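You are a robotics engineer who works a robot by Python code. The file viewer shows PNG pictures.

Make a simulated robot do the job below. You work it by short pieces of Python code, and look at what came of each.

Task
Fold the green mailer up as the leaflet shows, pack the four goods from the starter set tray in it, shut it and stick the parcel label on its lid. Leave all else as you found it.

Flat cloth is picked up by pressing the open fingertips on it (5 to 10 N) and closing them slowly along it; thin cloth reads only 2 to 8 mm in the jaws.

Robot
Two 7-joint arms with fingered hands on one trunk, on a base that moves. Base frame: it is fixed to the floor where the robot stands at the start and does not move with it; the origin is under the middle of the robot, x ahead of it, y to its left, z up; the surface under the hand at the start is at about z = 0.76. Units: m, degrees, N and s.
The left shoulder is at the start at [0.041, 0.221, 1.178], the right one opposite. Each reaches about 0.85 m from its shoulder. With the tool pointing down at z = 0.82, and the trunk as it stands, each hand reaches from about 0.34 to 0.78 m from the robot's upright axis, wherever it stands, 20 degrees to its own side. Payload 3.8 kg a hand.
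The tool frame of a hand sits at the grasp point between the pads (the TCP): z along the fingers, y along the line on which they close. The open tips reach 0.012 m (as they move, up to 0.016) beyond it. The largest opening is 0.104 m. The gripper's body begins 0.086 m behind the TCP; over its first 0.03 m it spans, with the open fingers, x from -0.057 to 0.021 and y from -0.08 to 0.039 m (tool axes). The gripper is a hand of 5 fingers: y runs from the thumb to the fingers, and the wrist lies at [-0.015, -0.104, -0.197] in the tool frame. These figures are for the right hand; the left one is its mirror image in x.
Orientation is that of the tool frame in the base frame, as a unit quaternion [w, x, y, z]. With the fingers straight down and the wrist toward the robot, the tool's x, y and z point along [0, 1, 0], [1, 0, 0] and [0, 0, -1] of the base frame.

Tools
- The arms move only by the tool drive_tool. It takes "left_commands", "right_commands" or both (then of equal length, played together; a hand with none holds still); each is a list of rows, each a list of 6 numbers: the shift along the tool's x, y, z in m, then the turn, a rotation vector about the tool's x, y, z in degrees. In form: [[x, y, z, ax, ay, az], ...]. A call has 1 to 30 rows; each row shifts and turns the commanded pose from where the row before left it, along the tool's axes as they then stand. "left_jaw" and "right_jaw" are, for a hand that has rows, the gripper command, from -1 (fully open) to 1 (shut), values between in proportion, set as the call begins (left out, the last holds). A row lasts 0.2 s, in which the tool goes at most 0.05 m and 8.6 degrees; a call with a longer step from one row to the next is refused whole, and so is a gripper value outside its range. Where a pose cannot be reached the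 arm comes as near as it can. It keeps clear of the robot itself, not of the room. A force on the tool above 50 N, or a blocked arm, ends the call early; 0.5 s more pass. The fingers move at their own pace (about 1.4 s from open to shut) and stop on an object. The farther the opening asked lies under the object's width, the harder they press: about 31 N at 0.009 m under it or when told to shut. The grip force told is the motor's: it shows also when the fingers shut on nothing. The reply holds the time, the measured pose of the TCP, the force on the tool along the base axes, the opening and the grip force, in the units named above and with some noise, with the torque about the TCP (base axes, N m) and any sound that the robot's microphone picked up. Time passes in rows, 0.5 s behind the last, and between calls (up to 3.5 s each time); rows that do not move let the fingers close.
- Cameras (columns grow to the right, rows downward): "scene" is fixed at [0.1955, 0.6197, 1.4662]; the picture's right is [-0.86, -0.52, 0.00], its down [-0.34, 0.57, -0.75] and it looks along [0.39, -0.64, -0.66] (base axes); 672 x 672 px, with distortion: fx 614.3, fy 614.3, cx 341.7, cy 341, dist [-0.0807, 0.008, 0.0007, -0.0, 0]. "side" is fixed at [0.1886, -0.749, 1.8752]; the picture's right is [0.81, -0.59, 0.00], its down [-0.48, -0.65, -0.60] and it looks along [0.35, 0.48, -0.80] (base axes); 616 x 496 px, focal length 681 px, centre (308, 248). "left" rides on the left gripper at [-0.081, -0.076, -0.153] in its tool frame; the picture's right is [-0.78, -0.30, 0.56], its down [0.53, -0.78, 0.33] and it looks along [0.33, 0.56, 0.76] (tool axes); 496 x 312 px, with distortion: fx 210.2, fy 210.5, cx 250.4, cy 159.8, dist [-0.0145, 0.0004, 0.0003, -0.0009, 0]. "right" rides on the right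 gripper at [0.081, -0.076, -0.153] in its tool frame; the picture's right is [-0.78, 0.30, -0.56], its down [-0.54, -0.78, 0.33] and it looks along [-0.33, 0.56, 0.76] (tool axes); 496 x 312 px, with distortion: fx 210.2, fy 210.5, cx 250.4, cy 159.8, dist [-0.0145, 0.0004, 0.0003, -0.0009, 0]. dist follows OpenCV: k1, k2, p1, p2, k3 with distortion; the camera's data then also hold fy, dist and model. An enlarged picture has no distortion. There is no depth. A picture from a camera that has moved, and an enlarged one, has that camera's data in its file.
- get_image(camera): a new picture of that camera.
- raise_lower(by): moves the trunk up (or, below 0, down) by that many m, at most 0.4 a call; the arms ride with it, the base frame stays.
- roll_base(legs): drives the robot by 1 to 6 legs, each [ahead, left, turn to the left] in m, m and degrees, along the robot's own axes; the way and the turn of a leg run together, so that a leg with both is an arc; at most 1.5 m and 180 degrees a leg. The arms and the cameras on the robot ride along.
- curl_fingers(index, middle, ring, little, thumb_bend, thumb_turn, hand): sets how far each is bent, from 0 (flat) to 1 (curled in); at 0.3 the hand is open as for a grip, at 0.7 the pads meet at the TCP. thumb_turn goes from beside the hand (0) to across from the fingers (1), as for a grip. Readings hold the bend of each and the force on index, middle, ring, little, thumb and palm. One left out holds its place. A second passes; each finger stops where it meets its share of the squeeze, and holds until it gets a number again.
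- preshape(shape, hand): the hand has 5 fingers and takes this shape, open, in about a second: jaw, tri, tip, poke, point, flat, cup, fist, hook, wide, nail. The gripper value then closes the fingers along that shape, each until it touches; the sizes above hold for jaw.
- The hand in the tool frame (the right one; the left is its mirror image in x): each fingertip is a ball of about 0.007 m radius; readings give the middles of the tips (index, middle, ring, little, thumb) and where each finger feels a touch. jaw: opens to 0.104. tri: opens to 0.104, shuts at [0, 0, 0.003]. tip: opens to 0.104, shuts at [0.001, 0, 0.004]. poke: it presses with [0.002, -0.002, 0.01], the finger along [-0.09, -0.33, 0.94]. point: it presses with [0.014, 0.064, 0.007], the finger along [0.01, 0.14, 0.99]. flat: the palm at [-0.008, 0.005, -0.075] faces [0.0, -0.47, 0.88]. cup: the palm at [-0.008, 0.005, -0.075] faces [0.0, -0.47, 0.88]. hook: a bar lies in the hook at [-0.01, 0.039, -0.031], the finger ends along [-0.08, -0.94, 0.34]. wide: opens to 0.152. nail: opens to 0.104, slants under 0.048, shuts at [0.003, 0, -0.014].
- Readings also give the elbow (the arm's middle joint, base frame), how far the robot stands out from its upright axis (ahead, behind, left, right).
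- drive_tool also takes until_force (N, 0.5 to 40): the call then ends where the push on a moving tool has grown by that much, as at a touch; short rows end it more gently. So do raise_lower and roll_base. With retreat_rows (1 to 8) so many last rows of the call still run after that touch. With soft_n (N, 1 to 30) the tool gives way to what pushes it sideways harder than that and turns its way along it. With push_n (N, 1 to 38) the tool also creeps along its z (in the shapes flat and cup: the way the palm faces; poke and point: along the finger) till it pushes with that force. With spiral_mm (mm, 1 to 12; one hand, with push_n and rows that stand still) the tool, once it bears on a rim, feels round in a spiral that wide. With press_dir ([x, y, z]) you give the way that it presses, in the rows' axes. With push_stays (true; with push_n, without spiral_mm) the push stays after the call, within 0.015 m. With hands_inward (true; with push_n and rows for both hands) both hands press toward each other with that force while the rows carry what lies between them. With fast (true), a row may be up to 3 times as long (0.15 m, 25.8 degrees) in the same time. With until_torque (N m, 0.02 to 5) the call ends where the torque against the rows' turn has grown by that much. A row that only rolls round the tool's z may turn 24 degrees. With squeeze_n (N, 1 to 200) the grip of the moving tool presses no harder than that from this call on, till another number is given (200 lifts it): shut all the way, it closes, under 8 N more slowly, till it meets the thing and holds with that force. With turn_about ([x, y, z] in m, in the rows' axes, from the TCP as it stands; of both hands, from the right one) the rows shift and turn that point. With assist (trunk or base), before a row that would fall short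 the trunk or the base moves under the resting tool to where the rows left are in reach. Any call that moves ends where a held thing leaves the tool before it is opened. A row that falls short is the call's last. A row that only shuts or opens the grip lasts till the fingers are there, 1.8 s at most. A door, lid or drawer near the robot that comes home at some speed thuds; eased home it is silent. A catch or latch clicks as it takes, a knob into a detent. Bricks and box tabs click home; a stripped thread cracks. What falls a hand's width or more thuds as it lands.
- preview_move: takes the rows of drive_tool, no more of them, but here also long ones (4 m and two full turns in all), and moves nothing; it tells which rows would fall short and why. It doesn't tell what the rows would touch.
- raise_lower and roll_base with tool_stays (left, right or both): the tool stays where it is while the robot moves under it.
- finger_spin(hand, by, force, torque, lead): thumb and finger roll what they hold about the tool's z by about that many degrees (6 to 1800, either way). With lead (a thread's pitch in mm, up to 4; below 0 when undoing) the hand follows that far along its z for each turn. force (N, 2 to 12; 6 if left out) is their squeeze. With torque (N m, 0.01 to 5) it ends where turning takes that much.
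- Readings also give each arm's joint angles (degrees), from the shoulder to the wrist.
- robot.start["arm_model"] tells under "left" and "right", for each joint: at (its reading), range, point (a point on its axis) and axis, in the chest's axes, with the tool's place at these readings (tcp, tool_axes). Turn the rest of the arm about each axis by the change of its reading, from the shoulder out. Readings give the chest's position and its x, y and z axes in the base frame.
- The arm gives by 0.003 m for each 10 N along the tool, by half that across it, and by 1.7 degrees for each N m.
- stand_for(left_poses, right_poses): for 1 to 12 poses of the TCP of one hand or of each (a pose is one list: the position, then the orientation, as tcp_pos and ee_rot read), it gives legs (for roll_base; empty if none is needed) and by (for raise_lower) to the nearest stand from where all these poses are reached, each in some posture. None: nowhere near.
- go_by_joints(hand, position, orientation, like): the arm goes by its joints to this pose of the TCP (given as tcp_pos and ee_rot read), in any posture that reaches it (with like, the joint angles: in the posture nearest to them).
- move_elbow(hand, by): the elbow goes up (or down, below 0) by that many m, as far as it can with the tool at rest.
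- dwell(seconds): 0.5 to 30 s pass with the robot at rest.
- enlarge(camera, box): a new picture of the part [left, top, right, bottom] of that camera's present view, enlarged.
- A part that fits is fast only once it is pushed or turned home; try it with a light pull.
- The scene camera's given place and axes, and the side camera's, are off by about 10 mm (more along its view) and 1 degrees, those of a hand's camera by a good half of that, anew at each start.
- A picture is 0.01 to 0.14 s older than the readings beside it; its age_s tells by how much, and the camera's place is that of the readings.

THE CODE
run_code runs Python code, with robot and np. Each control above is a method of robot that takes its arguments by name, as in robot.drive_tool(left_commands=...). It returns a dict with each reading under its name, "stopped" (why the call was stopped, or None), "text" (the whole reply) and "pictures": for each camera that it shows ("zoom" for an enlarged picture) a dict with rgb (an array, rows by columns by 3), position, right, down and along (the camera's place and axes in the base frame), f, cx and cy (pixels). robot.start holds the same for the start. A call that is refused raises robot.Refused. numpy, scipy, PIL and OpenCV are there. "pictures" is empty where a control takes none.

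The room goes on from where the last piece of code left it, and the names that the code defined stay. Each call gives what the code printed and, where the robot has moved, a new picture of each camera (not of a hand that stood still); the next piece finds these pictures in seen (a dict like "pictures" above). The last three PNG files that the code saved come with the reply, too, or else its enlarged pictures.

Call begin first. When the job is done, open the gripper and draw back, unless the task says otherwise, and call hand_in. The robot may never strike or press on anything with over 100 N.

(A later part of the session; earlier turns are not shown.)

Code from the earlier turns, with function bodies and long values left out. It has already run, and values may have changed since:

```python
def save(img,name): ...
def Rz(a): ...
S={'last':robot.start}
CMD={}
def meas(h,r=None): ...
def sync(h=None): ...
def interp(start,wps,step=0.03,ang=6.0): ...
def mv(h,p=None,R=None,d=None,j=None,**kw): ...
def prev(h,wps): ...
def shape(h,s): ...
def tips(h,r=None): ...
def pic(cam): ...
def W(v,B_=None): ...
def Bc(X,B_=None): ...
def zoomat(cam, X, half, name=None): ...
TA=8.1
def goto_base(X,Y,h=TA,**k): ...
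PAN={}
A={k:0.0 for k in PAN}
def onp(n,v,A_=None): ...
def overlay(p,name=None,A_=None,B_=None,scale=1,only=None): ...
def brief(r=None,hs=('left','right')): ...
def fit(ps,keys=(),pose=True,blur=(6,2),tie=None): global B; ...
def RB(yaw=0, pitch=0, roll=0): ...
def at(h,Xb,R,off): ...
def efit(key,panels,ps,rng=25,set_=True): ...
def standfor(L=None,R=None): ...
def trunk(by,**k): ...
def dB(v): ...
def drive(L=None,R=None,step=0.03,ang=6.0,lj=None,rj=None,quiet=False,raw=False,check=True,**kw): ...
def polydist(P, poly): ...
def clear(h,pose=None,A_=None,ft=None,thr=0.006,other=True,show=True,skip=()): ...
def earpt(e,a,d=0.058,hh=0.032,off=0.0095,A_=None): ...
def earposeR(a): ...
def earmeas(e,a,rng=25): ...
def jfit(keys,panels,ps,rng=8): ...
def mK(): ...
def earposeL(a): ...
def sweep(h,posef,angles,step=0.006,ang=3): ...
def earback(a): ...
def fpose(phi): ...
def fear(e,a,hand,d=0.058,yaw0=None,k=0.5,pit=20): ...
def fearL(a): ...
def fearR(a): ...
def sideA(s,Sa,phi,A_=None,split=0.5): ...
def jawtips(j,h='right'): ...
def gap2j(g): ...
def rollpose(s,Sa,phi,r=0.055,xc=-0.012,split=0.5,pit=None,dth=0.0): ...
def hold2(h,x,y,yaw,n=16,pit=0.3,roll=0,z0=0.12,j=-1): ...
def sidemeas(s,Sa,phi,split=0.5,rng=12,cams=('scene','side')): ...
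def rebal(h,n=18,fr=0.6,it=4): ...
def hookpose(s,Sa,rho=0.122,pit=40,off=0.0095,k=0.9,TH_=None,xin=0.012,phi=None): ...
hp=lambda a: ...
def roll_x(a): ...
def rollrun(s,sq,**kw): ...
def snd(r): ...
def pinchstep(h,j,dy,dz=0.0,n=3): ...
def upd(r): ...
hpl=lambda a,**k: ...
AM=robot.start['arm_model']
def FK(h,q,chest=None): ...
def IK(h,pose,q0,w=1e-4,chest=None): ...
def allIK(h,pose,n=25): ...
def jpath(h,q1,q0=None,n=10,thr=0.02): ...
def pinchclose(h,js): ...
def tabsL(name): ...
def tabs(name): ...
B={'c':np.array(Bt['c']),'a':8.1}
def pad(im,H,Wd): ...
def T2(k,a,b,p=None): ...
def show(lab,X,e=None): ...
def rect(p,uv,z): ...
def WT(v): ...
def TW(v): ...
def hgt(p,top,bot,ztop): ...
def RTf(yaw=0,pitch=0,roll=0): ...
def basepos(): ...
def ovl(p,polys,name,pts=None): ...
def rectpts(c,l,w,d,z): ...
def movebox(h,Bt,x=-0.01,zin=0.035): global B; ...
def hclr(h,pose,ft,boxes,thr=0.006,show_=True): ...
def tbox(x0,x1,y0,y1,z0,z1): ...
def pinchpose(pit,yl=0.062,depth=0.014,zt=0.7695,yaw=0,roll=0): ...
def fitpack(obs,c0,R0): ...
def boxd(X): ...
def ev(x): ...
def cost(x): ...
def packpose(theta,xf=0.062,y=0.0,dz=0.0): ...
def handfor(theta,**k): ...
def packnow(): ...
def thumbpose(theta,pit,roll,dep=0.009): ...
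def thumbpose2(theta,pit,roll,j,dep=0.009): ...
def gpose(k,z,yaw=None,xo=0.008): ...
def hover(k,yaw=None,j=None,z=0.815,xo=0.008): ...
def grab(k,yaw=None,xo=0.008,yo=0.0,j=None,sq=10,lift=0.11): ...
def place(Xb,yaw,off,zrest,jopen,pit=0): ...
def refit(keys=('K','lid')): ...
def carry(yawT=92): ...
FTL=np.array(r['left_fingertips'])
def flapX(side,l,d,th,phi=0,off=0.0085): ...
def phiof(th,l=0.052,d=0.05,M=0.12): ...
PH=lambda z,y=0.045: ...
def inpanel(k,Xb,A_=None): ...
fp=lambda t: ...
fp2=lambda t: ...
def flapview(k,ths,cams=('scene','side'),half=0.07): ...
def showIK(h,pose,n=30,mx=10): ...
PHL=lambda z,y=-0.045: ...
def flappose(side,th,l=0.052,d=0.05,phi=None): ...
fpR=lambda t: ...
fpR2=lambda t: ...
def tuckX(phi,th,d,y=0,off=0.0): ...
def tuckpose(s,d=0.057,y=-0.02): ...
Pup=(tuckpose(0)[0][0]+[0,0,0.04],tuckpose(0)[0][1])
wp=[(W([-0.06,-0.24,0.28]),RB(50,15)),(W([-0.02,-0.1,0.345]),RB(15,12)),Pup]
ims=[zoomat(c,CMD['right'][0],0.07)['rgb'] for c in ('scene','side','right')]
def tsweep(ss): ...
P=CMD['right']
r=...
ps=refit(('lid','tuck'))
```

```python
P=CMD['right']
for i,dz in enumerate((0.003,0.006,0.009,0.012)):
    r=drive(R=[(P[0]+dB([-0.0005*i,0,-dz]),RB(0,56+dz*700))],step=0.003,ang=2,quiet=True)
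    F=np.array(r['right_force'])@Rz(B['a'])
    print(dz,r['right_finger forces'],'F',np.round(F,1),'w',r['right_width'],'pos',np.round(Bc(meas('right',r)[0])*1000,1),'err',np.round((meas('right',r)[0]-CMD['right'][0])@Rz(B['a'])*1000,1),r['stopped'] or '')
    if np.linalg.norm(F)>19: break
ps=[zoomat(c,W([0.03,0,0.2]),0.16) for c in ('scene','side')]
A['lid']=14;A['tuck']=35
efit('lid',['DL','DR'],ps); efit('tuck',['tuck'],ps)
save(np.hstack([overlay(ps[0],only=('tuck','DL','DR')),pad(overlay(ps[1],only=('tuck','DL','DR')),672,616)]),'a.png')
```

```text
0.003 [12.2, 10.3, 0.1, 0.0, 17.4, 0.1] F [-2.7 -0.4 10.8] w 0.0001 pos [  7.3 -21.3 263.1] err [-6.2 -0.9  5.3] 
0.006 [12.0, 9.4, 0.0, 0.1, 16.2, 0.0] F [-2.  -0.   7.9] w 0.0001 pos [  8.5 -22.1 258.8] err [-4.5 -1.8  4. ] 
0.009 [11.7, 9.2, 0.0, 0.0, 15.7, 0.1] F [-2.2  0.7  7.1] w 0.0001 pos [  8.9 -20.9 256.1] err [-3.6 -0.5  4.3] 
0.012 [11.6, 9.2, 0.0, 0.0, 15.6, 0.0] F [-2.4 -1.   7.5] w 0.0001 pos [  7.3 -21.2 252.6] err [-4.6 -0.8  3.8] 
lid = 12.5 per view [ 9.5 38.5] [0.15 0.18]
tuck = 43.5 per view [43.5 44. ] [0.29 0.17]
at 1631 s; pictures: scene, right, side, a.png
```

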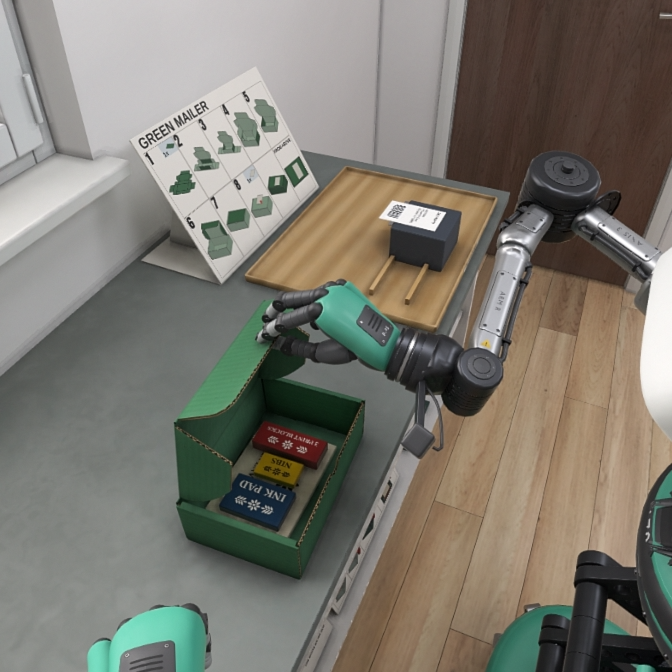

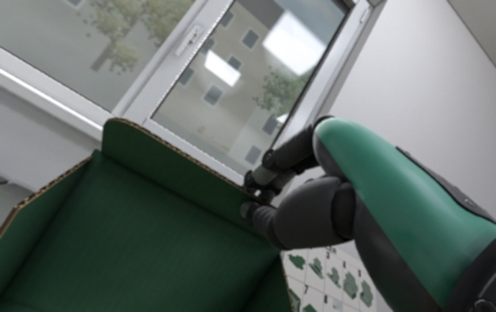

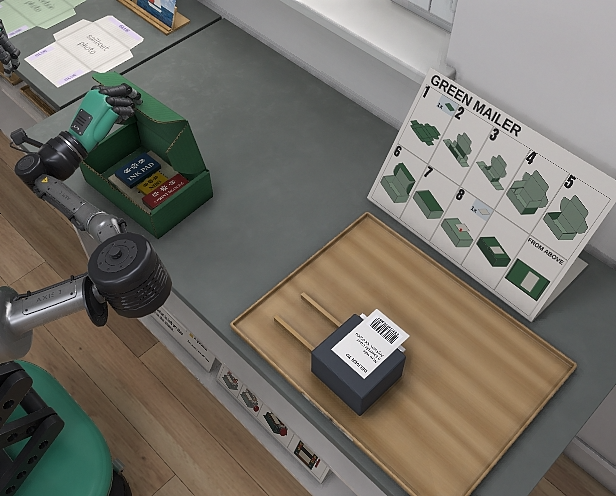

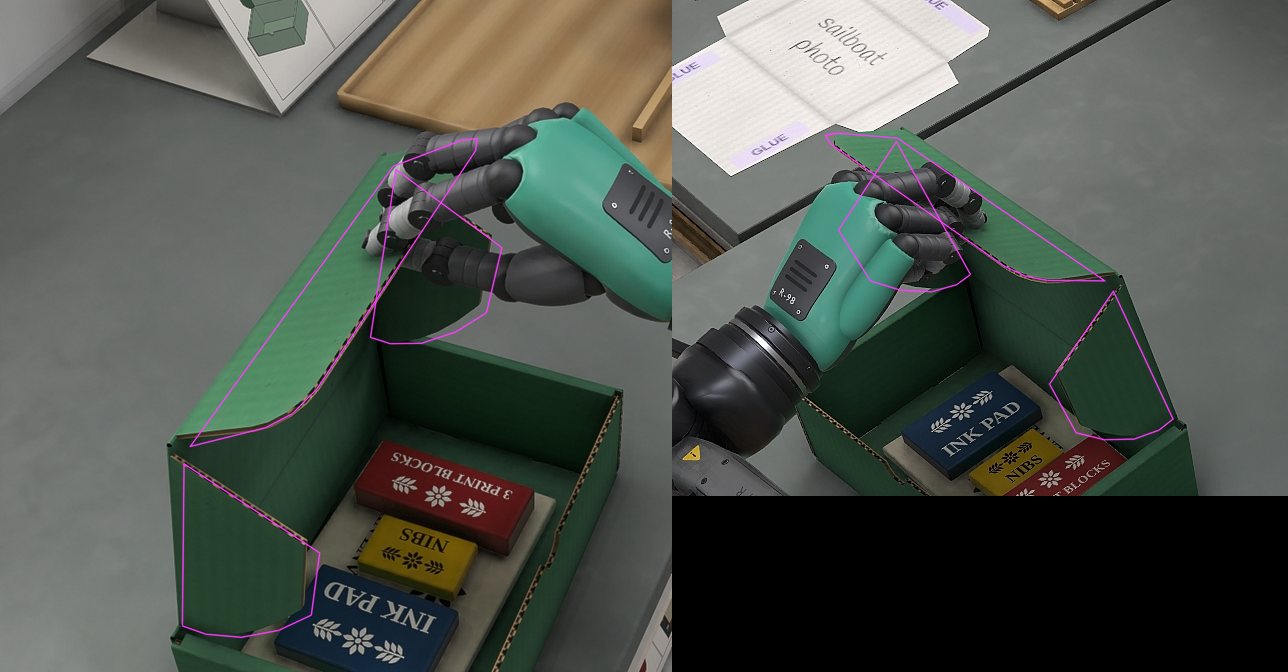

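```python
r=upd(robot.drive_tool(right_commands=[[0]*6]*2,right_jaw=1.0,squeeze_n=12))
TP=[(0,0,12),(5,6,24),(9,16,36),(11,30,48),(11,45,60),(9,60,69),(8,75,78),(7,90,86)]
clear('right',*tuckpose(7),thr=0.015)
print(prev('right',[tuckpose(s)[0] for s in (5,6,7)]).split('\n')[0][:300])
tsweep([5,5.5,6,6.5,7])
ps=[zoomat(c,W([0.03,0,0.17]),0.16) for c in ('scene','side')]
A['lid']=7;A['tuck']=86
fit(ps,keys=('lid','tuck'),pose=False)
print(S['last']['right_joint angles'],WT(S['last']['right_elbow']))
save(np.hstack([overlay(ps[0],only=('tuck','DL','DR')),pad(overlay(ps[1],only=('tuck','DL','DR')),672,616)]),'a.png')
```

```text
clr: tuck/idx3 -4 tuck/mid3 -4 tuck/th3 -1 tuck/idx2 5 tuck/mid2 9 tuck/th2 11
every row is in reach
5 [7.2, 5.2, 0.0, 0.0, 9.4, 0.0] F [-1.4 -2.   2.9] w 0.0001 err [-4.5 -1.8  2.3] 
5.5 [7.7, 6.2, 0.0, 0.0, 9.1, 0.0] F [-2.5 -1.8  4.8] w 0.0001 err [-5.8 -1.7  1.8] 
6 [7.5, 5.7, 0.1, 0.0, 9.0, 0.1] F [-1.   0.7  4.7] w 0.0001 err [-5.5 -0.6  2.8] 
6.5 [7.6, 5.7, 0.0, 0.0, 8.8, 0.1] F [-2.3 -0.2  4.6] w 0.0001 err [-4.1 -0.5  3.2] 
7 [7.5, 5.7, 0.0, 0.0, 9.0, 0.1] F [-2.  -1.2  4.8] w 0.0001 err [-3.6 -2.1  2.1] 
B [0.5387 0.1656 0.76  ] 11.07 {'lid': np.float64(8.8), 'tuck': np.float64(82.7)}
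[116.8, 29.8, -117.9, 121.8, -37.7, -102.0, 111.0] [ 0.3168 -0.1798  1.0291]
at 1636 s; pictures: scene, right, side, a.png
```

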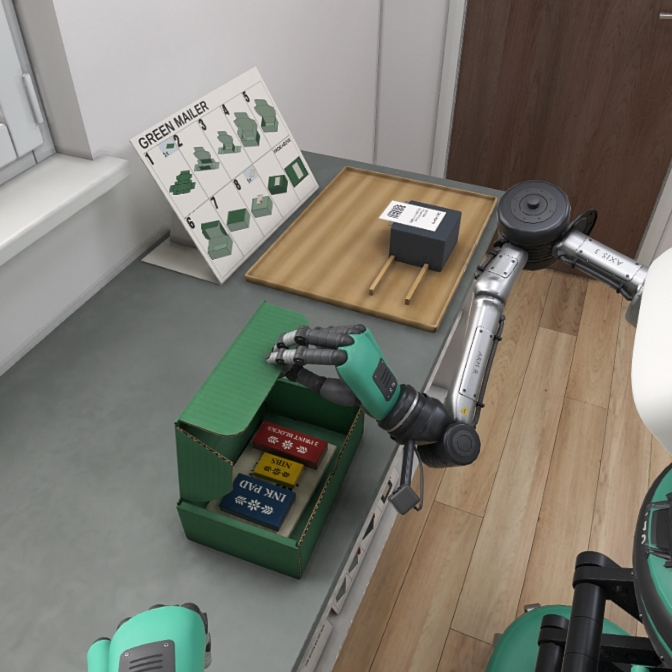

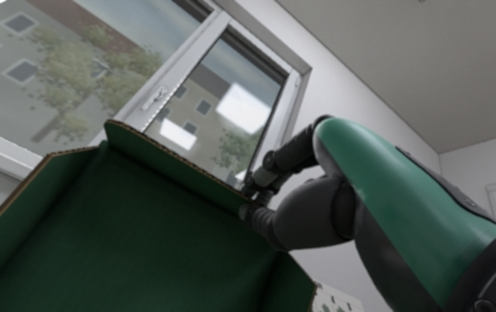

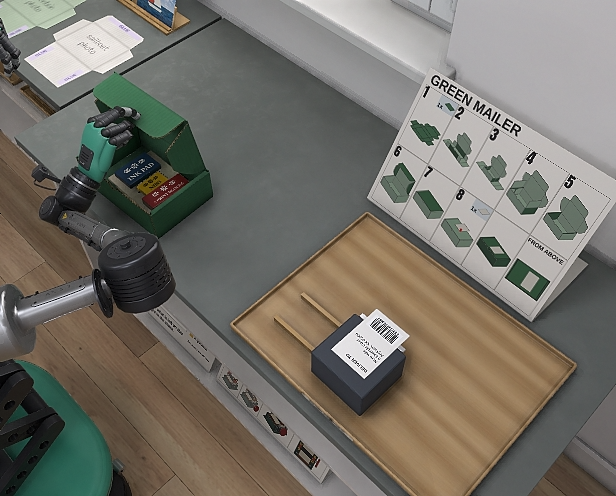

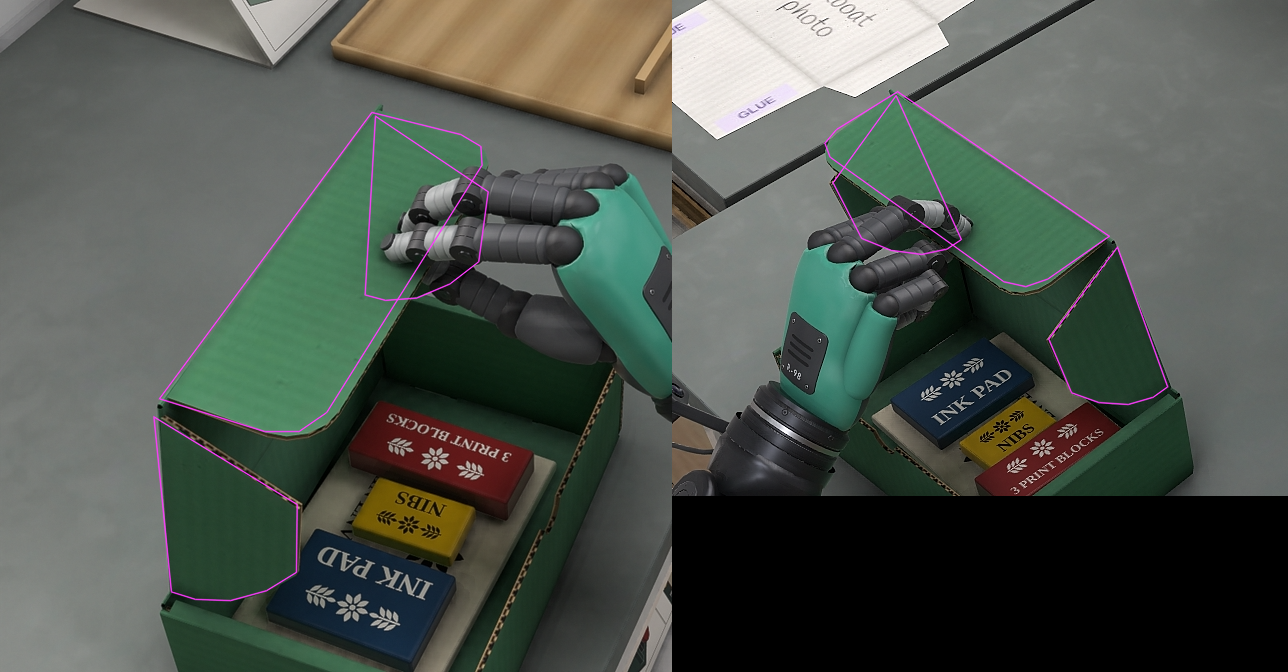

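```python
TP=[(0,0,12),(5,6,24),(9,16,36),(7,30,42),(7,45,55),(7,60,67),(7,75,78),(7,90,86)]
tsweep([6.3,5.6,5,4.5])
r=upd(robot.drive_tool(right_commands=[[0]*6]*4,right_jaw=gap2j(0.05))); sync('right')
p,R=CMD['right']; drive(R=[(p-R[:,2]*0.04,R)],step=0.01)
mv('right',d=dB([-0.04,-0.03,0.02]),step=0.02)
ps=[zoomat(c,W([0.03,0,0.15]),0.2) for c in ('scene','side')]
A['lid']=4;A['tuck']=52
fit(ps,keys=('lid','tuck','DL','DR'))
save(np.hstack([overlay(ps[0],only=('tuck','DL','DR','lid','F','PL','PR')),pad(overlay(ps[1],only=('tuck','DL','DR','lid','F','PL','PR')),672,616)]),'a.png')
```

```text
6.3 [6.8, 5.3, 0.1, 0.1, 9.4, 0.0] F [-1.3 -0.8  2.5] w 0.0001 err [-2.6 -1.8  1.1] 
5.6 [5.7, 5.1, 0.0, 0.0, 9.5, 0.0] F [-0.9 -0.6  1.6] w 0.0001 err [-4.8 -1.5  0.9] 
5 [5.6, 4.8, 0.0, 0.0, 9.9, 0.0] F [ 0.3 -1.4  0.2] w 0.0001 err [-2.7 -1.2  0. ] 
4.5 [5.7, 4.9, 0.0, 0.0, 9.9, 0.1] F [ 0.2 -0.5 -0.4] w 0.0001 err [-1.3 -1.3 -1.2] 
R box [-24.2 -21.9 277.4] err [ 1.  -0.2  2.1] 0.0d Fbox [-0.4  0.2 -0.4] w 0.0344 ff [0.0, 0.1, 0.0, 0.0, 0.0, 0.0]
R box [-64.7 -52.7 296.6] err [ 0.6 -1.   1.3] 0.2d Fbox [-0.  -0.7 -0.4] w 0.0344 ff [0.0, 0.1, 0.0, 0.0, 0.1, 0.0]
B [0.5382 0.1652 0.76  ] 10.91 {'lid': np.float64(3.5), 'tuck': np.float64(53.6), 'DL': np.float64(107.7), 'DR': np.float64(90.7)}
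at 1644 s; pictures: scene, right, side, a.png
```

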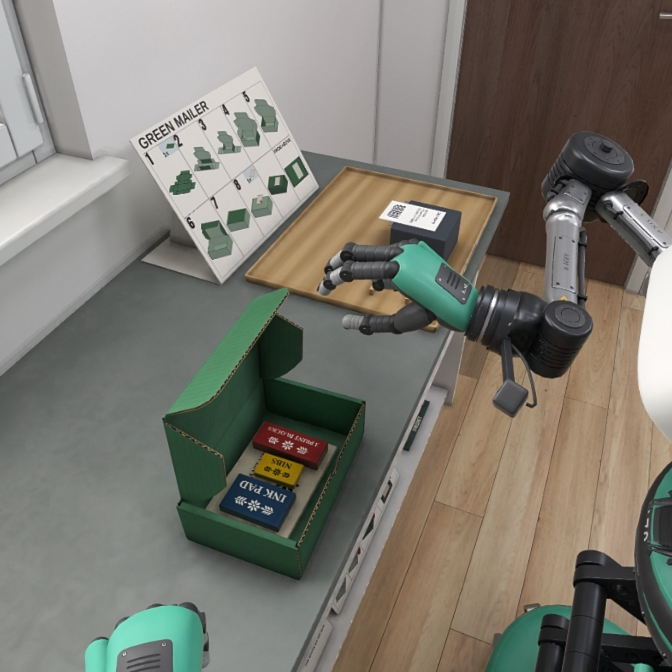

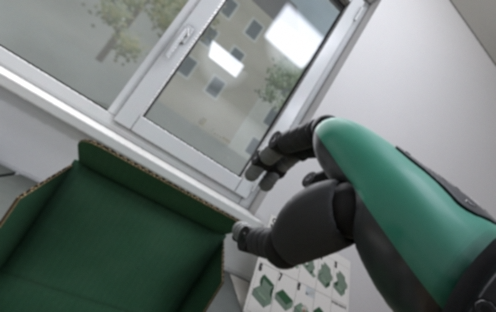

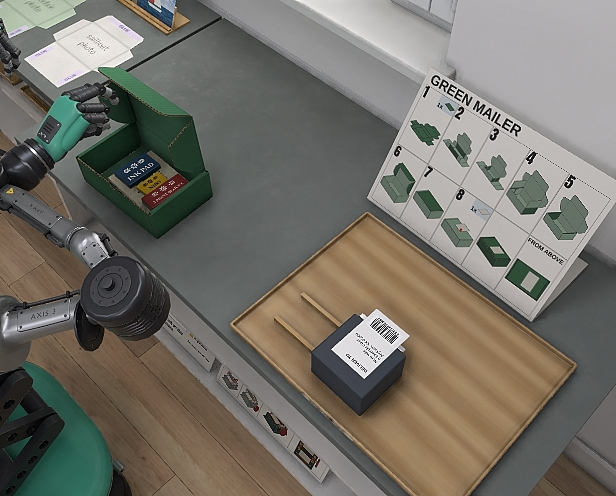

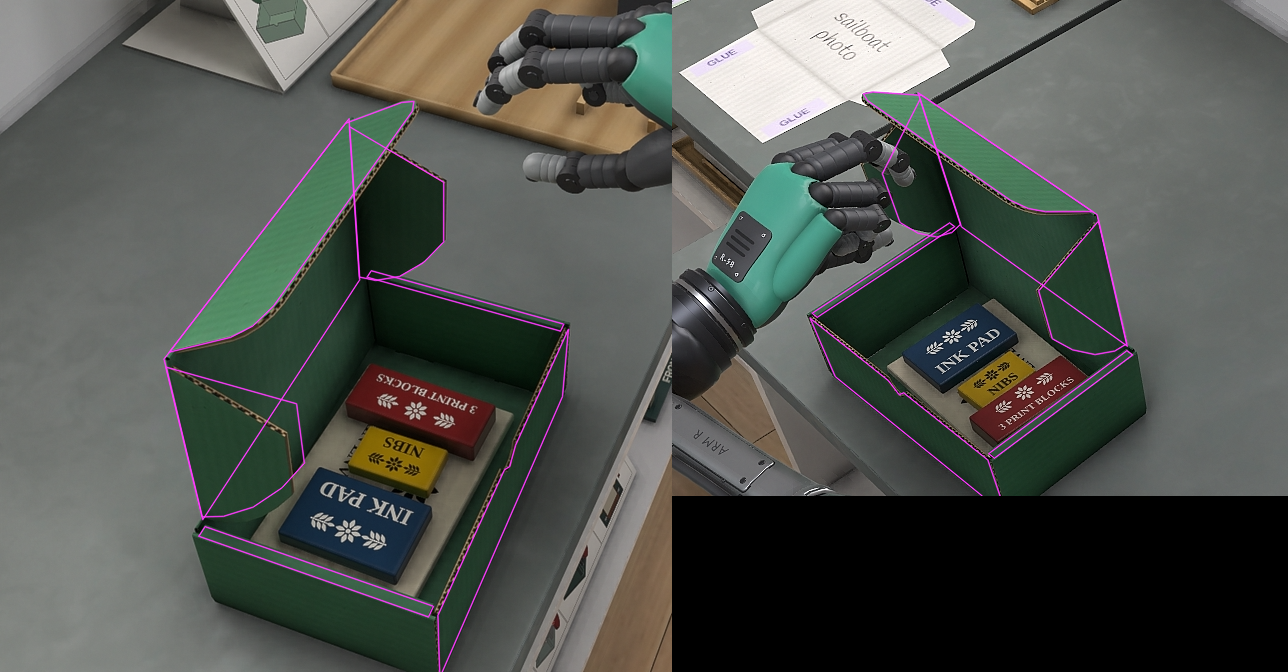

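```python
A['DL']=90.0
shape('left','point')
GAP=0.08; jC=gap2j(GAP)
FTC=np.array([[0.0085,GAP/2-0.0005,0.0037],[-0.0087,GAP/2-0.0005,0.004],[-0.0245,-0.0073,-0.0556],[-0.0363,-0.0083,-0.0612],[0,-GAP/2-0.0005,0.003]])
CP=[(3.5,54,2),(8,70,8),(14,86,15),(25,95,22),(40,100,27),(52,103,28),(59,105,28),(64,105,28),(68,103.5,28),(71,102,28)]
def closepose(s,d=0.04,y=0.02,dth=0):
    phi,th,pit=[np.interp(s,np.arange(len(CP)),[t[i] for t in CP]) for i in range(3)]
    X,A_=tuckX(phi,th+dth,d,y,off=0.0088); return at('right',X,RB(0,pit),FTC[4]),A_
for s in range(10):
    P,A_=closepose(s); tip=onp('tuck',[0.369,0,0.0],A_); print(s,'thumb',np.round(Bc(P[0]+P[1]@FTC[4]),3),'tip',np.round(tip,4),end=''); clear('right',P,A_,FTC,thr=0.012,other=False)
BL=lambda gap=0.0,y=0.03,z=0.04,yaw=-78:at('left',[0.0783+0.0072+gap+0.0008,y,z],RB(yaw,15,-20),FTL[0])
clear('left',BL(),ft=FTL,thr=0.02,other=False)
standfor(L=[BL(),BL(0.03)],R=[closepose(s)[0] for s in (0,2,4,7,9)])
print(np.round(onp('F',PAN['F'][3]),4)); print(np.round(onp('K',PAN['K'][3]),4))
```

```text
left point bend [0.27, 0.97, 0.97, 0.96, 1.0, 0.61] tips [[-0.0139, 0.0651, -0.0005], [0.0099, -0.0081, -0.0516], [0.0253, -0.0109, -0.0563], [0.0384, -0.0101, -0.0617], [-0.0177, 0.0322, -0.0268]]
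0 thumb [0.044 0.02  0.255] tip [0.0159 0.     0.2646]   clr: tuck/th3 -0 tuck/th2 8
1 thumb [0.023 0.02  0.242] tip [-0.006   0.      0.2415]   clr: tuck/th3 -0 tuck/th2 12
2 thumb [0.004 0.02  0.224] tip [-0.023   0.      0.2128]   clr: tuck/th3 -0
3 thumb [-0.022  0.02   0.201] tip [-0.043   0.      0.1811]   clr: tuck/th3 -0
4 thumb [-0.049  0.02   0.168] tip [-0.0619  0.      0.1419]   clr: tuck/th3 -0
5 thumb [-0.063  0.02   0.138] tip [-0.0694  0.      0.1097]   clr: tuck/th3 -0
6 thumb [-0.069  0.02   0.12 ] tip [-0.0701  0.      0.0906]   clr: tuck/th3 -0 tuck/ring2 12 tuck/ring3 12 lid/ring2 12 lid/ring3 12
7 thumb [-0.072  0.02   0.107] tip [-0.0709  0.      0.0777]   clr: tuck/th3 -0 tuck/ring2 9 tuck/ring3 9 lid/ring2 9 lid/ring3 9
8 thumb [-0.075  0.02   0.097] tip [-0.0724  0.      0.0676]   clr: tuck/th3 -0 lid/ring2 8 lid/ring3 8 tuck/ring2 8 tuck/ring3 8
9 thumb [-0.077  0.02   0.089] tip [-0.0735  0.      0.06  ]   clr: tuck/th3 -0 F/th3 4 lid/ring2 8 lid/ring3 8 tuck/ring2 8 tuck/ring3 8 lid/mid3 9 lid/idx3 9
   clr: SL/th1 -12 K/th2 -10 K/th3 -10 SL/th2 -10 PL/th1 -10 KeL/th1 -9 K/th1 -9 PL/th2 -8
{'text': 'legs: [[0.15, 0.0, 0.0], [0.0, 0.0, -15.0]]\nby: 0.0', 'legs': [[0.15, 0.0, 0.0], [0.0, 0.0, -15.0]], 'by': 0.0}
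[[-0.0765 -0.115   0.0015]
 [-0.0765  0.115   0.0015]
 [-0.0785  0.115   0.076 ]
 [-0.0785  0.01    0.076 ]
 [-0.0782  0.      0.066 ]
 [-0.0785 -0.01    0.076 ]
 [-0.0785 -0.115   0.076 ]]
[[ 0.0765 -0.115   0.0015]
 [ 0.0765  0.115   0.0015]
 [ 0.0781  0.115   0.076 ]
 [ 0.0781 -0.115   0.076 ]]
at 1646 s; pictures: scene, left, side
```

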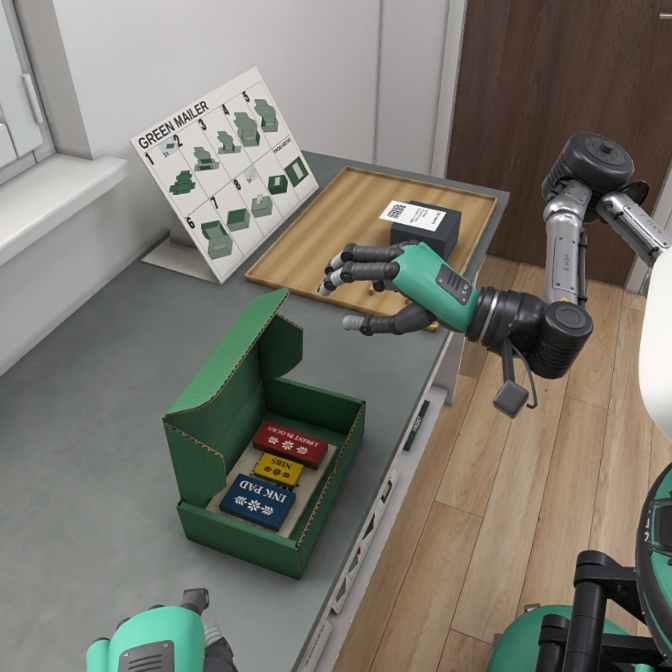

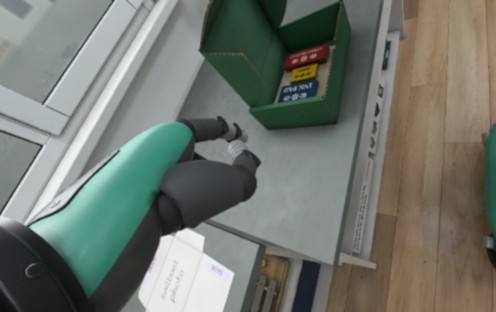

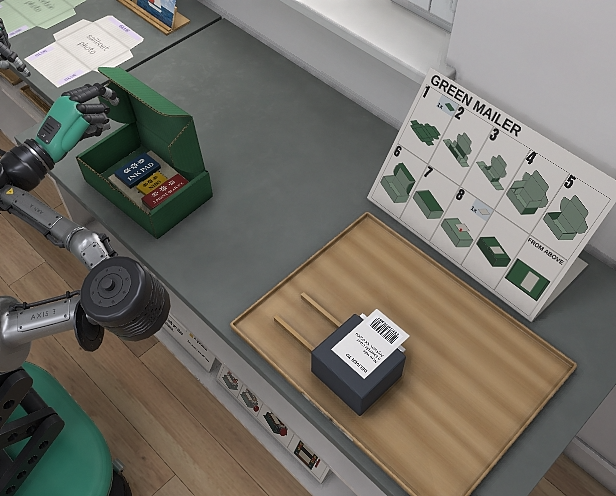

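```python
for yaw,pit,rol,y in ((-90,15,-25,0.05),(-95,15,-22,0.05),(-88,5,-28,0.06),(-90,0,-22,0.05),(-85,0,-30,0.06),(-90,25,-25,0.06)):
    P=at('left',[0.0863,y,0.04],RB(yaw,pit,rol),FTL[0]); print(yaw,pit,rol,y,'wrist',np.round(Bc(P[0]+P[1]@[0.015,-0.104,-0.197]),3),end=''); clear('left',P,ft=FTL,thr=0.012,other=False)
P=at('left',[0.0863,0.055,0.04],RB(-90,5,-26),FTL[0])
standfor(L=[P,(P[0]+dB([0.02,0,0]),P[1])],R=[closepose(s,y=0.045)[0] for s in (0,2,4,7,9)])
print(S['last']['stands out'])
```

```text
-90 15 -25 0.05 wrist [0.196 0.255 0.157]   clr: K/idx3 0 K/th2 4 K/th3 4 KeL/th2 7 KeL/th3 7 K/idx2 7 SL/th2 7 SL/th3 9
-95 15 -22 0.05 wrist [0.205 0.247 0.162]   clr: K/idx3 0 K/idx2 6 K/th2 8 K/th3 8 KeL/th2 10 KeL/th3 10 SL/th2 11 SL/th3 11
-88 5 -28 0.06 wrist [0.198 0.245 0.185]   clr: K/idx3 0 K/th2 4 K/th3 4 KeL/th2 4 KeL/th3 4 SL/th2 5 SL/th3 5 K/idx2 7
-90 0 -22 0.05 wrist [0.187 0.218 0.211]   clr: K/idx3 0 K/th2 2 K/th3 2 lid/th2 3 lid/th3 3 DL/th2 5 DL/th3 6 K/idx2 6
-85 0 -30 0.06 wrist [0.195 0.238 0.196]   clr: K/idx3 0 K/th2 3 K/th3 3 KeL/th2 3 KeL/th3 3 lid/th2 4 lid/th3 4 SL/th2 5
-90 25 -25 0.06 wrist [0.196 0.283 0.119]   clr: K/idx3 0 SL/th2 5 SL/th3 5 K/th2 5 K/th3 5 KeL/th2 5 KeL/th3 5 K/idx2 7
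{'text': 'legs: [[0.15, 0.075, 0.0], [0.0, 0.0, -15.0]]\nby: 0.0', 'legs': [[0.15, 0.075, 0.0], [0.0, 0.0, -15.0]], 'by': 0.0}
[0.554, 0.37, 0.574, 0.463]
at 1646 s; pictures: scene, side
```

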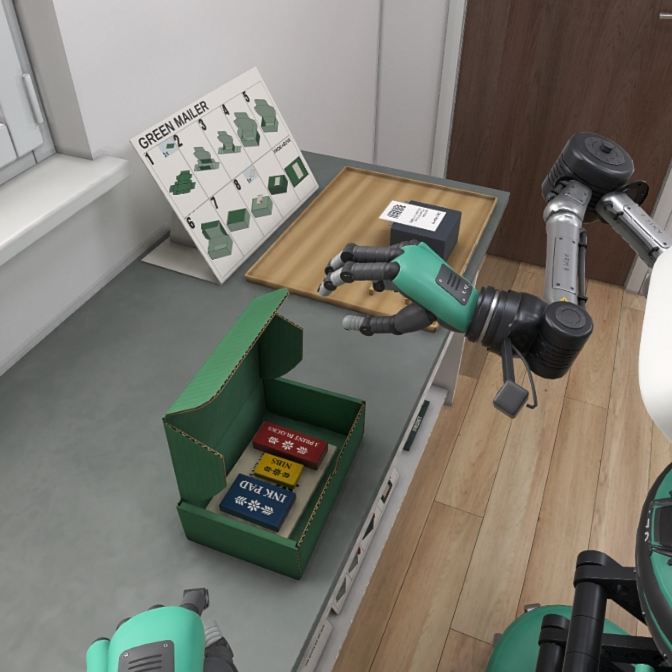

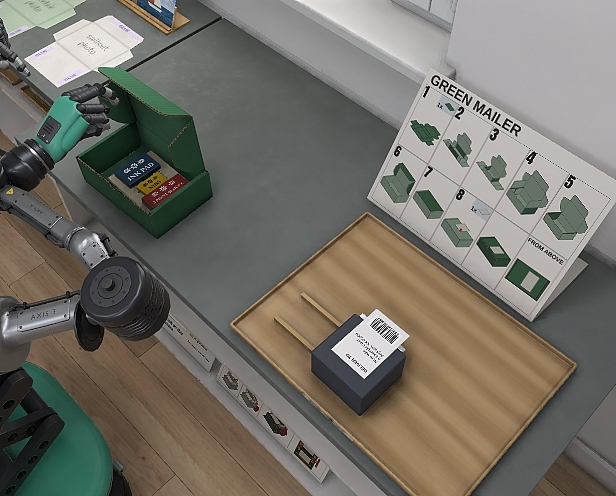

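```python
def virt(pose,X,Y,hrel,dz=0):
    x,y,a=S['last']['robot x, y, heading']; t=TW([X,Y,0]); t[2]=dz
    Rr=Rz(a)@Rz(TA+hrel).T
    return (np.array([x,y,0])+Rr@(pose[0]-t),Rr@pose[1])
BL=lambda gap=0.0,y=0.05,z=0.04:at('left',[0.0863+gap,y,z],RB(-91,12,-24),FTL[0])
lo,hi_=np.array(AM['right']['range']).T
def marg(h,pose,seeds):
    best=(-99,None)
    for s in seeds:
        q,e=IK(h,pose,np.array(s,float))
        if e<0.002:
            m=np.minimum(q-lo,hi_-q).min()
            if m>best[0]: best=(m,q)
    return best
import time; t0=time.time()
for X,Y,hr in [(0.0,0.17,-20),(0.04,0.17,-20),(0.04,0.12,-25),(0.0,0.22,-25),(0.04,0.22,-25),(0.0,0.17,-35),(0.08,0.15,-15),(0.04,0.2,-35)]:
    o=[]
    for s in (0,4,9):
        m,q=marg('right',virt(closepose(s,y=0.04)[0],X,Y,hr,0.03),[[120,20,-80,90,60,-85,60],[100,25,-75,120,20,-90,80]]); o.append((round(m),None if q is None else int(q[3])))
    m,q=marg('left',virt(BL(),X,Y,hr,0.03),[[90,45,-50,50,120,-90,-75],[80,40,-40,60,100,-90,-60]])
    print(X,Y,hr,o,round(m),None if q is None else np.round(q))
print(time.time()-t0)
```

```text
0.0 0.17 -20 [(4, 50), (24, 107), (24, 113)] 23 [ 76.  54. -55.  56. 124. -92. -65.]
0.04 0.17 -20 [(10, 66), (24, 115), (21, 120)] 30 [ 71.  63. -55.  72. 129. -85. -62.]
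0.04 0.12 -25 [(-99, None), (9, 103), (10, 108)] 26 [ 67.  77. -59.  73. 138. -86. -71.]
0.0 0.22 -25 [(5, 51), (27, 110), (28, 116)] 29 [ 73.  59. -54.  64. 127. -86. -62.]
0.04 0.22 -25 [(12, 67), (26, 118), (20, 123)] 32 [ 69.  68. -56.  79. 132. -78. -60.]
0.0 0.17 -35 [(-99, None), (7, 95), (9, 101)] 22 [ 52.  82. -45.  69. 142. -85. -72.]
0.08 0.15 -15 [(18, 80), (14, 121), (11, 126)] 32 [ 70.  64. -57.  80. 129. -83. -61.]
0.04 0.2 -35 [(-99, None), (15, 107), (16, 114)] 16 [ 59.  89. -59.  84. 148. -74. -71.]
5.938294410705566
at 1646 s; pictures: none, as the robot has not moved
```

```python
Pa=closepose(0,y=0.04)[0]; Pa=(Pa[0]+[0,0,0.04],Pa[1])
Pl=(W([0.05,0.33,0.17]),RB(-75,10,-10))
wpR=[(W([-0.02,0.0,0.335]),RB(0,25)),Pa]
for q in interp(CMD['right'],wpR,0.03,8)[::2]: clear('right',q,ft=FTC,thr=0.02)
for q in interp(CMD['left'],[Pl],0.03,8)[::2]: clear('left',q,thr=0.02)
drive(R=wpR,L=[Pl],rj=jC,step=0.03,ang=7); sync()
trunk(0.03,tool_stays='both')
goto_base(0.062,0.225,h=TA-20,tool_stays='both'); sync()
print(S['last']['left_joint angles'],WT(S['last']['left_elbow']),S['last']['right_joint angles'],WT(S['last']['right_elbow']))
print(prev('right',[closepose(s,y=0.04)[0] for s in range(10)]).split('\n')[0][:300])
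print(prev('left',[BL(0.04,y=0.2,z=0.08),BL(0.03),BL()]).split('\n')[0][:300])
```

```text
clr: 
   clr: 
   clr: 
   clr: 
   clr: 
   clr: 
   clr: 
   clr: 
L box [ 48.4 329.4 169.8] err [-1.5 -0.9 -0.2] 0.2d Fbox [ 1.  -0.3  0.3] w 0.0961 ff [0.0, 0.1, 0.0, 0.0, 0.0, 0.1]
R box [ 84.7  40.1 299.7] err [0.7 0.2 0.4] 0.4d Fbox [ 0.5  0.3 -0.8] w 0.0645 ff [0.0, 0.0, 0.1, 0.1, 0.0, 0.0]
chest [-0.0033  0.1603  1.0558] [-0.135, 0.321] None
base [0.0241, 0.2315, -11.8] None
[92.2, 108.2, -71.4, 101.7, 140.1, -78.2, -58.5] [0.2503 0.6922 1.0678] [125.1, -2.7, -76.3, 72.3, 73.8, -85.1, 53.8] [ 0.3298 -0.066   1.1494]
every row is in reach
every row is in reach
at 1657 s; pictures: scene, right, left, side
```

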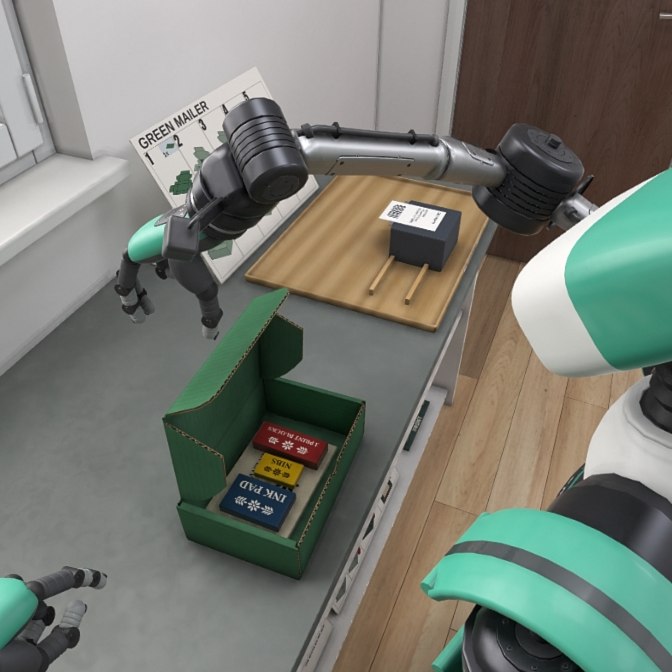

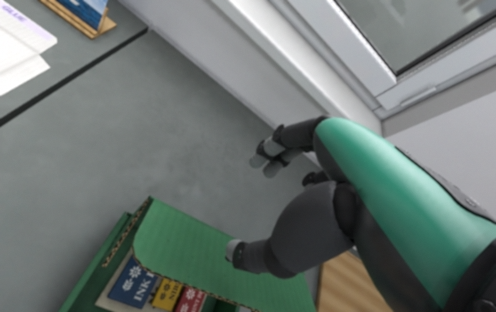

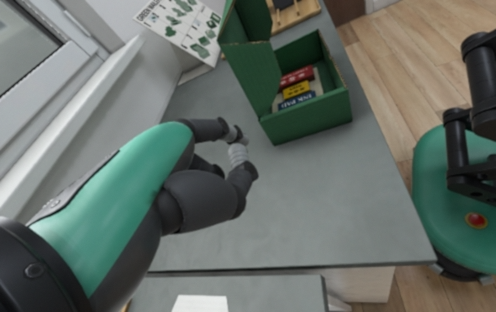

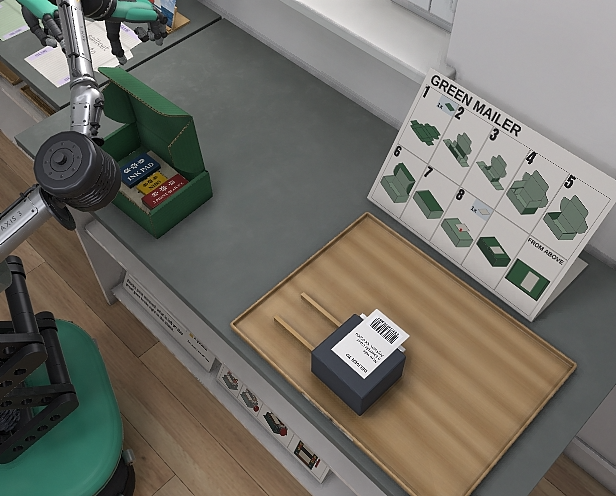

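```python
wp=[BL(0.04,y=0.2,z=0.08),BL(0.03),BL(0.008)]
for q in interp(CMD['left'],wp,0.03,8)[::2]: clear('left',q,thr=0.012)
drive(L=wp[:2],step=0.025); sync('left'); drive(L=[BL(0.008)],step=0.008)
for g in (0.004,0.002,0.0,-0.002,-0.004):
    r=drive(L=[BL(g)],step=0.002,quiet=True); t=Bc(tips('left'))[0]
    print(g,np.round(t,4),r['left_finger forces'])
    if r['left_finger forces'][0]>0.35: break
print(S['last']['left_joint angles'],WT(S['last']['left_elbow']))
ps=[zoomat(c,W([0.03,0,0.12]),0.22) for c in ('scene','side')]
fit(ps,keys=('lid','tuck'))
save(np.hstack([overlay(ps[0],only=('tuck','DL','DR','lid','F','PL','PR')),pad(overlay(ps[1],only=('tuck','DL','DR','lid','F','PL','PR')),672,616)]),'a.png')
```

```text
clr: 
   clr: 
   clr: 
   clr: 
   clr: 
   clr: 
   clr: K/idx3 8
L box [128.3 110.3  20.2] err [-1.6 -1.3 -0.4] 0.2d Fbox [-0.  -0.2 -0.8] w 0.0961 ff [0.0, 0.0, 0.1, 0.0, 0.0, 0.0]
L box [108.7 111.3  20.4] err [ 0.6  0.2 -0.2] 0.3d Fbox [-0.8 -0.1 -0.2] w 0.0961 ff [0.0, 0.0, 0.0, 0.0, 0.0, 0.1]
0.004 [0.0919 0.0532 0.0386] [0.0, 0.0, 0.1, 0.0, 0.0, 0.1]
0.002 [0.0897 0.053  0.0397] [0.0, 0.1, 0.0, 0.0, 0.0, 0.0]
0.0 [0.0878 0.0526 0.0404] [0.0, 0.0, 0.0, 0.0, 0.0, 0.0]
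-0.002 [0.0857 0.0521 0.0383] [0.0, 0.0, 0.0, 0.0, 0.1, 0.0]
-0.004 [0.0858 0.0529 0.0375] [1.0, 0.0, 0.0, 0.0, 0.0, 0.1]
[83.1, 62.1, -77.7, 76.9, 136.5, -74.5, -61.2] [0.4356 0.5811 0.9891]
B [0.5385 0.1647 0.76  ] 10.97 {'lid': np.float64(3.4), 'tuck': np.float64(54.4)}
at 1665 s; pictures: scene, left, side, a.png
```

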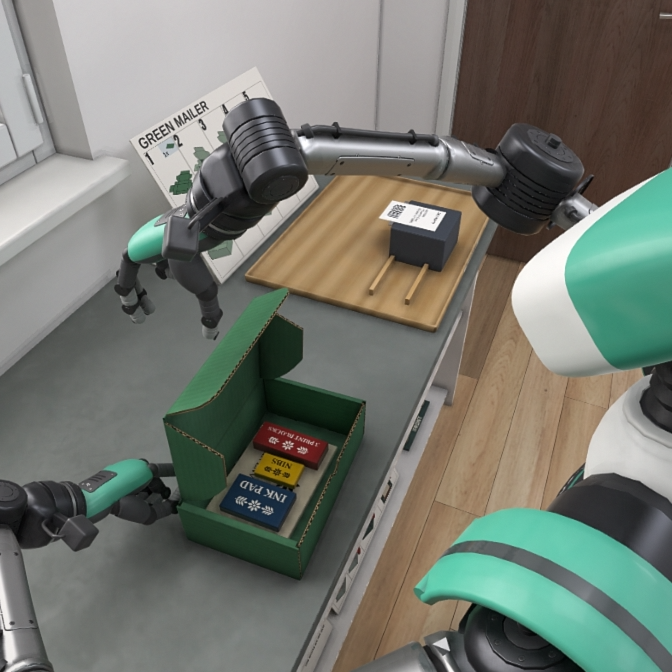

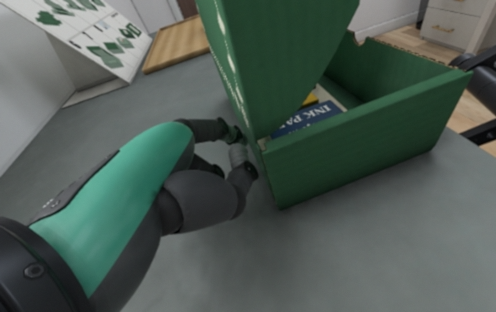

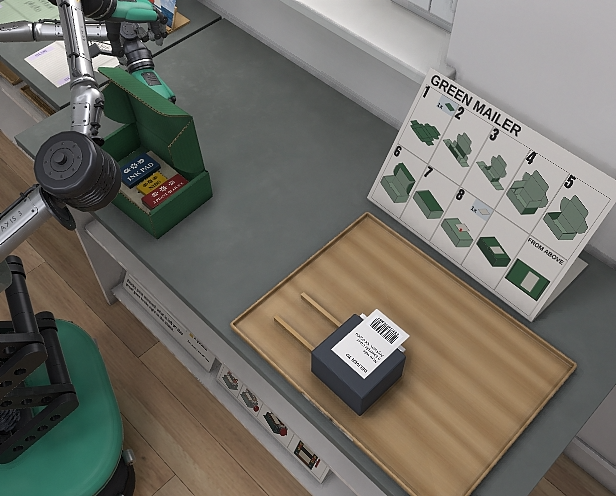

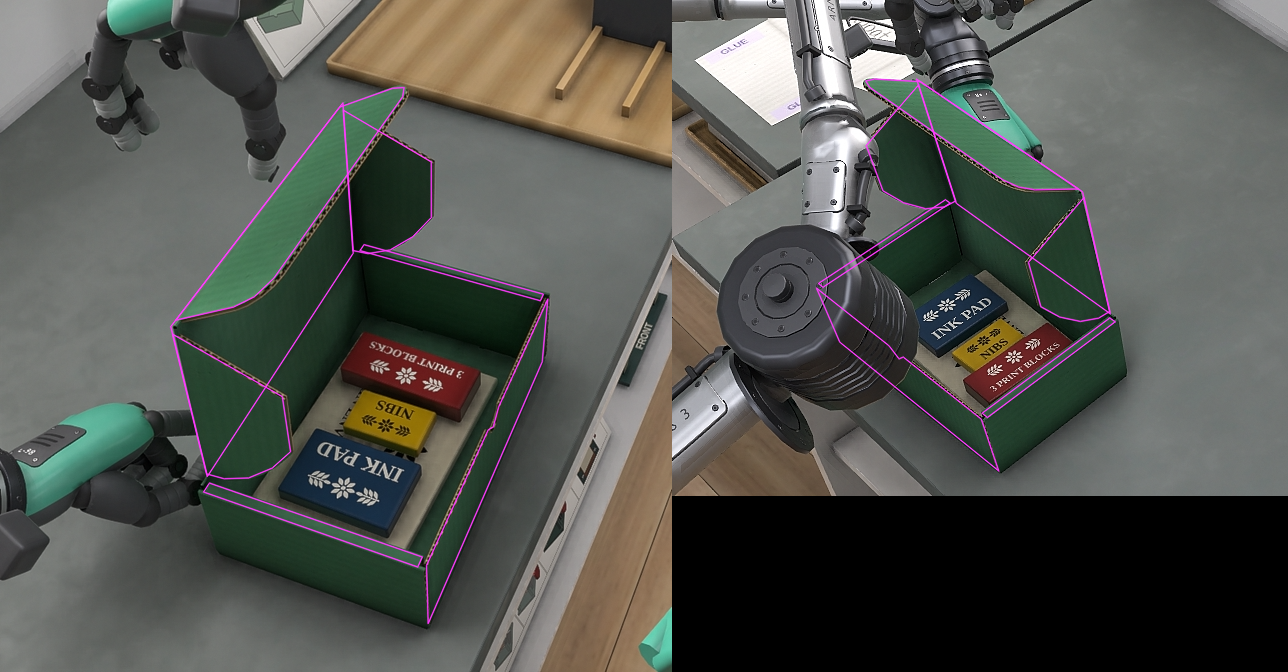

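```python
YC=0.045
def csweep(ss,d=0.04,dth=0,off=(0,0,0),lim=12):
    for s in ss:
        P=closepose(s,d=d,y=YC,dth=dth)[0]
        r=drive(R=[(P[0]+dB(off),P[1])],step=0.005,ang=3,quiet=True)
        F=np.array(r['right_force'])@Rz(B['a'])
        print(s,r['right_finger forces'],'F',np.round(F,1),'thumb',np.round(Bc(tips('right'))[4]*1000,1),'err',np.round((meas('right',r)[0]-CMD['right'][0])@Rz(B['a'])*1000,1),'L',r['left_finger forces'][0],r['left_finger forces'][4],r['stopped'] or '')
        if r['stopped'] or np.linalg.norm(F)>lim: print('halt'); break
print(np.round(S['last']['right_fingertips'],4))
P=closepose(0,y=YC)[0]; drive(R=[(P[0]+[0,0,0.008],P[1])],step=0.01)
csweep([0,0.5,1,1.5,2,2.5,3,3.5,4])
def seeit(lid,tuck,half=0.17,third='left',fitit=True):
    A['lid']=lid;A['tuck']=tuck
    ps=[zoomat(c,W([0.0,0,0.09]),half) for c in ('scene','side')]
    if fitit: fit(ps,keys=('lid','tuck'),pose=False)
    p3=pic(third)
    on=('tuck','DL','DR','F')
    save(np.hstack([overlay(ps[0],only=on),pad(overlay(ps[1],only=on),672,616)]),'a.png'); return ps
ps=seeit(40,98)
```

```text
[[ 0.0079  0.0399  0.0039]
 [-0.0095  0.0383  0.0038]
 [-0.0249 -0.0074 -0.0549]
 [-0.0358 -0.0089 -0.0623]
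 [-0.0008 -0.04    0.0027]]
R box [ 85.6  41.8 266.2] err [ 2.2 -2.9 -1.1] 0.2d Fbox [ 0.3 -0.3 -0.1] w 0.0645 ff [0.0, 0.0, 0.0, 0.0, 0.1, 0.1]
0 [0.1, 0.1, 0.0, 0.0, 0.7, 0.0] F [-0.5  0.5  0.4] thumb [ 44.4  41.9 255. ] err [ 0.3 -2.4 -0.1] L 0.4 0.0 
0.5 [0.0, 0.0, 0.1, 0.0, 1.5, 0.0] F [-0.   0.4  1.7] thumb [ 32.2  43.8 250.4] err [-0.5 -1.   0.4] L 0.2 0.1 
1 [0.0, 0.0, 0.0, 0.0, 2.5, 0.1] F [0.2 0.7 2.5] thumb [ 23.1  44.5 242.2] err [ 0.2 -1.2  0.5] L 0.1 0.0 
1.5 [0.0, 0.0, 0.1, 0.0, 3.6, 0.1] F [-0.1  0.   3.8] thumb [ 10.9  43.1 235.5] err [-1.5 -1.5  1.9] L 0.1 0.0 
2 [0.0, 0.0, 0.1, 0.0, 4.8, 0.0] F [-1.1  0.9  4.9] thumb [  4.3  43.9 226.7] err [-0.2 -1.4  2.1] L 0.4 0.0 
2.5 [0.0, 0.0, 0.1, 0.1, 5.2, 0.1] F [-1.5  0.5  4.6] thumb [-11.5  44.1 217.4] err [-1.3 -1.7  3.4] L 0.0 0.1 
3 [0.0, 0.0, 0.0, 0.0, 4.4, 0.1] F [-2.2  0.3  4.3] thumb [-24.3  43.8 203.8] err [-2.  -1.9  2. ] L 0.0 0.1 
3.5 [0.0, 0.0, 0.1, 0.1, 4.8, 0.1] F [-2.2  0.8  4.1] thumb [-39.1  42.2 189.2] err [-2.4 -1.7  3.4] L 0.4 0.1 
4 [0.1, 0.0, 0.0, 0.0, 5.1, 0.0] F [-3.5 -0.1  3.7] thumb [-51.1  42.8 169.6] err [-2.2 -1.7  1.9] L 0.3 0.1 
B [0.5385 0.1647 0.76  ] 10.97 {'lid': np.float64(31.0), 'tuck': np.float64(62.7)}
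at 1677 s; pictures: scene, right, side, a.png
```

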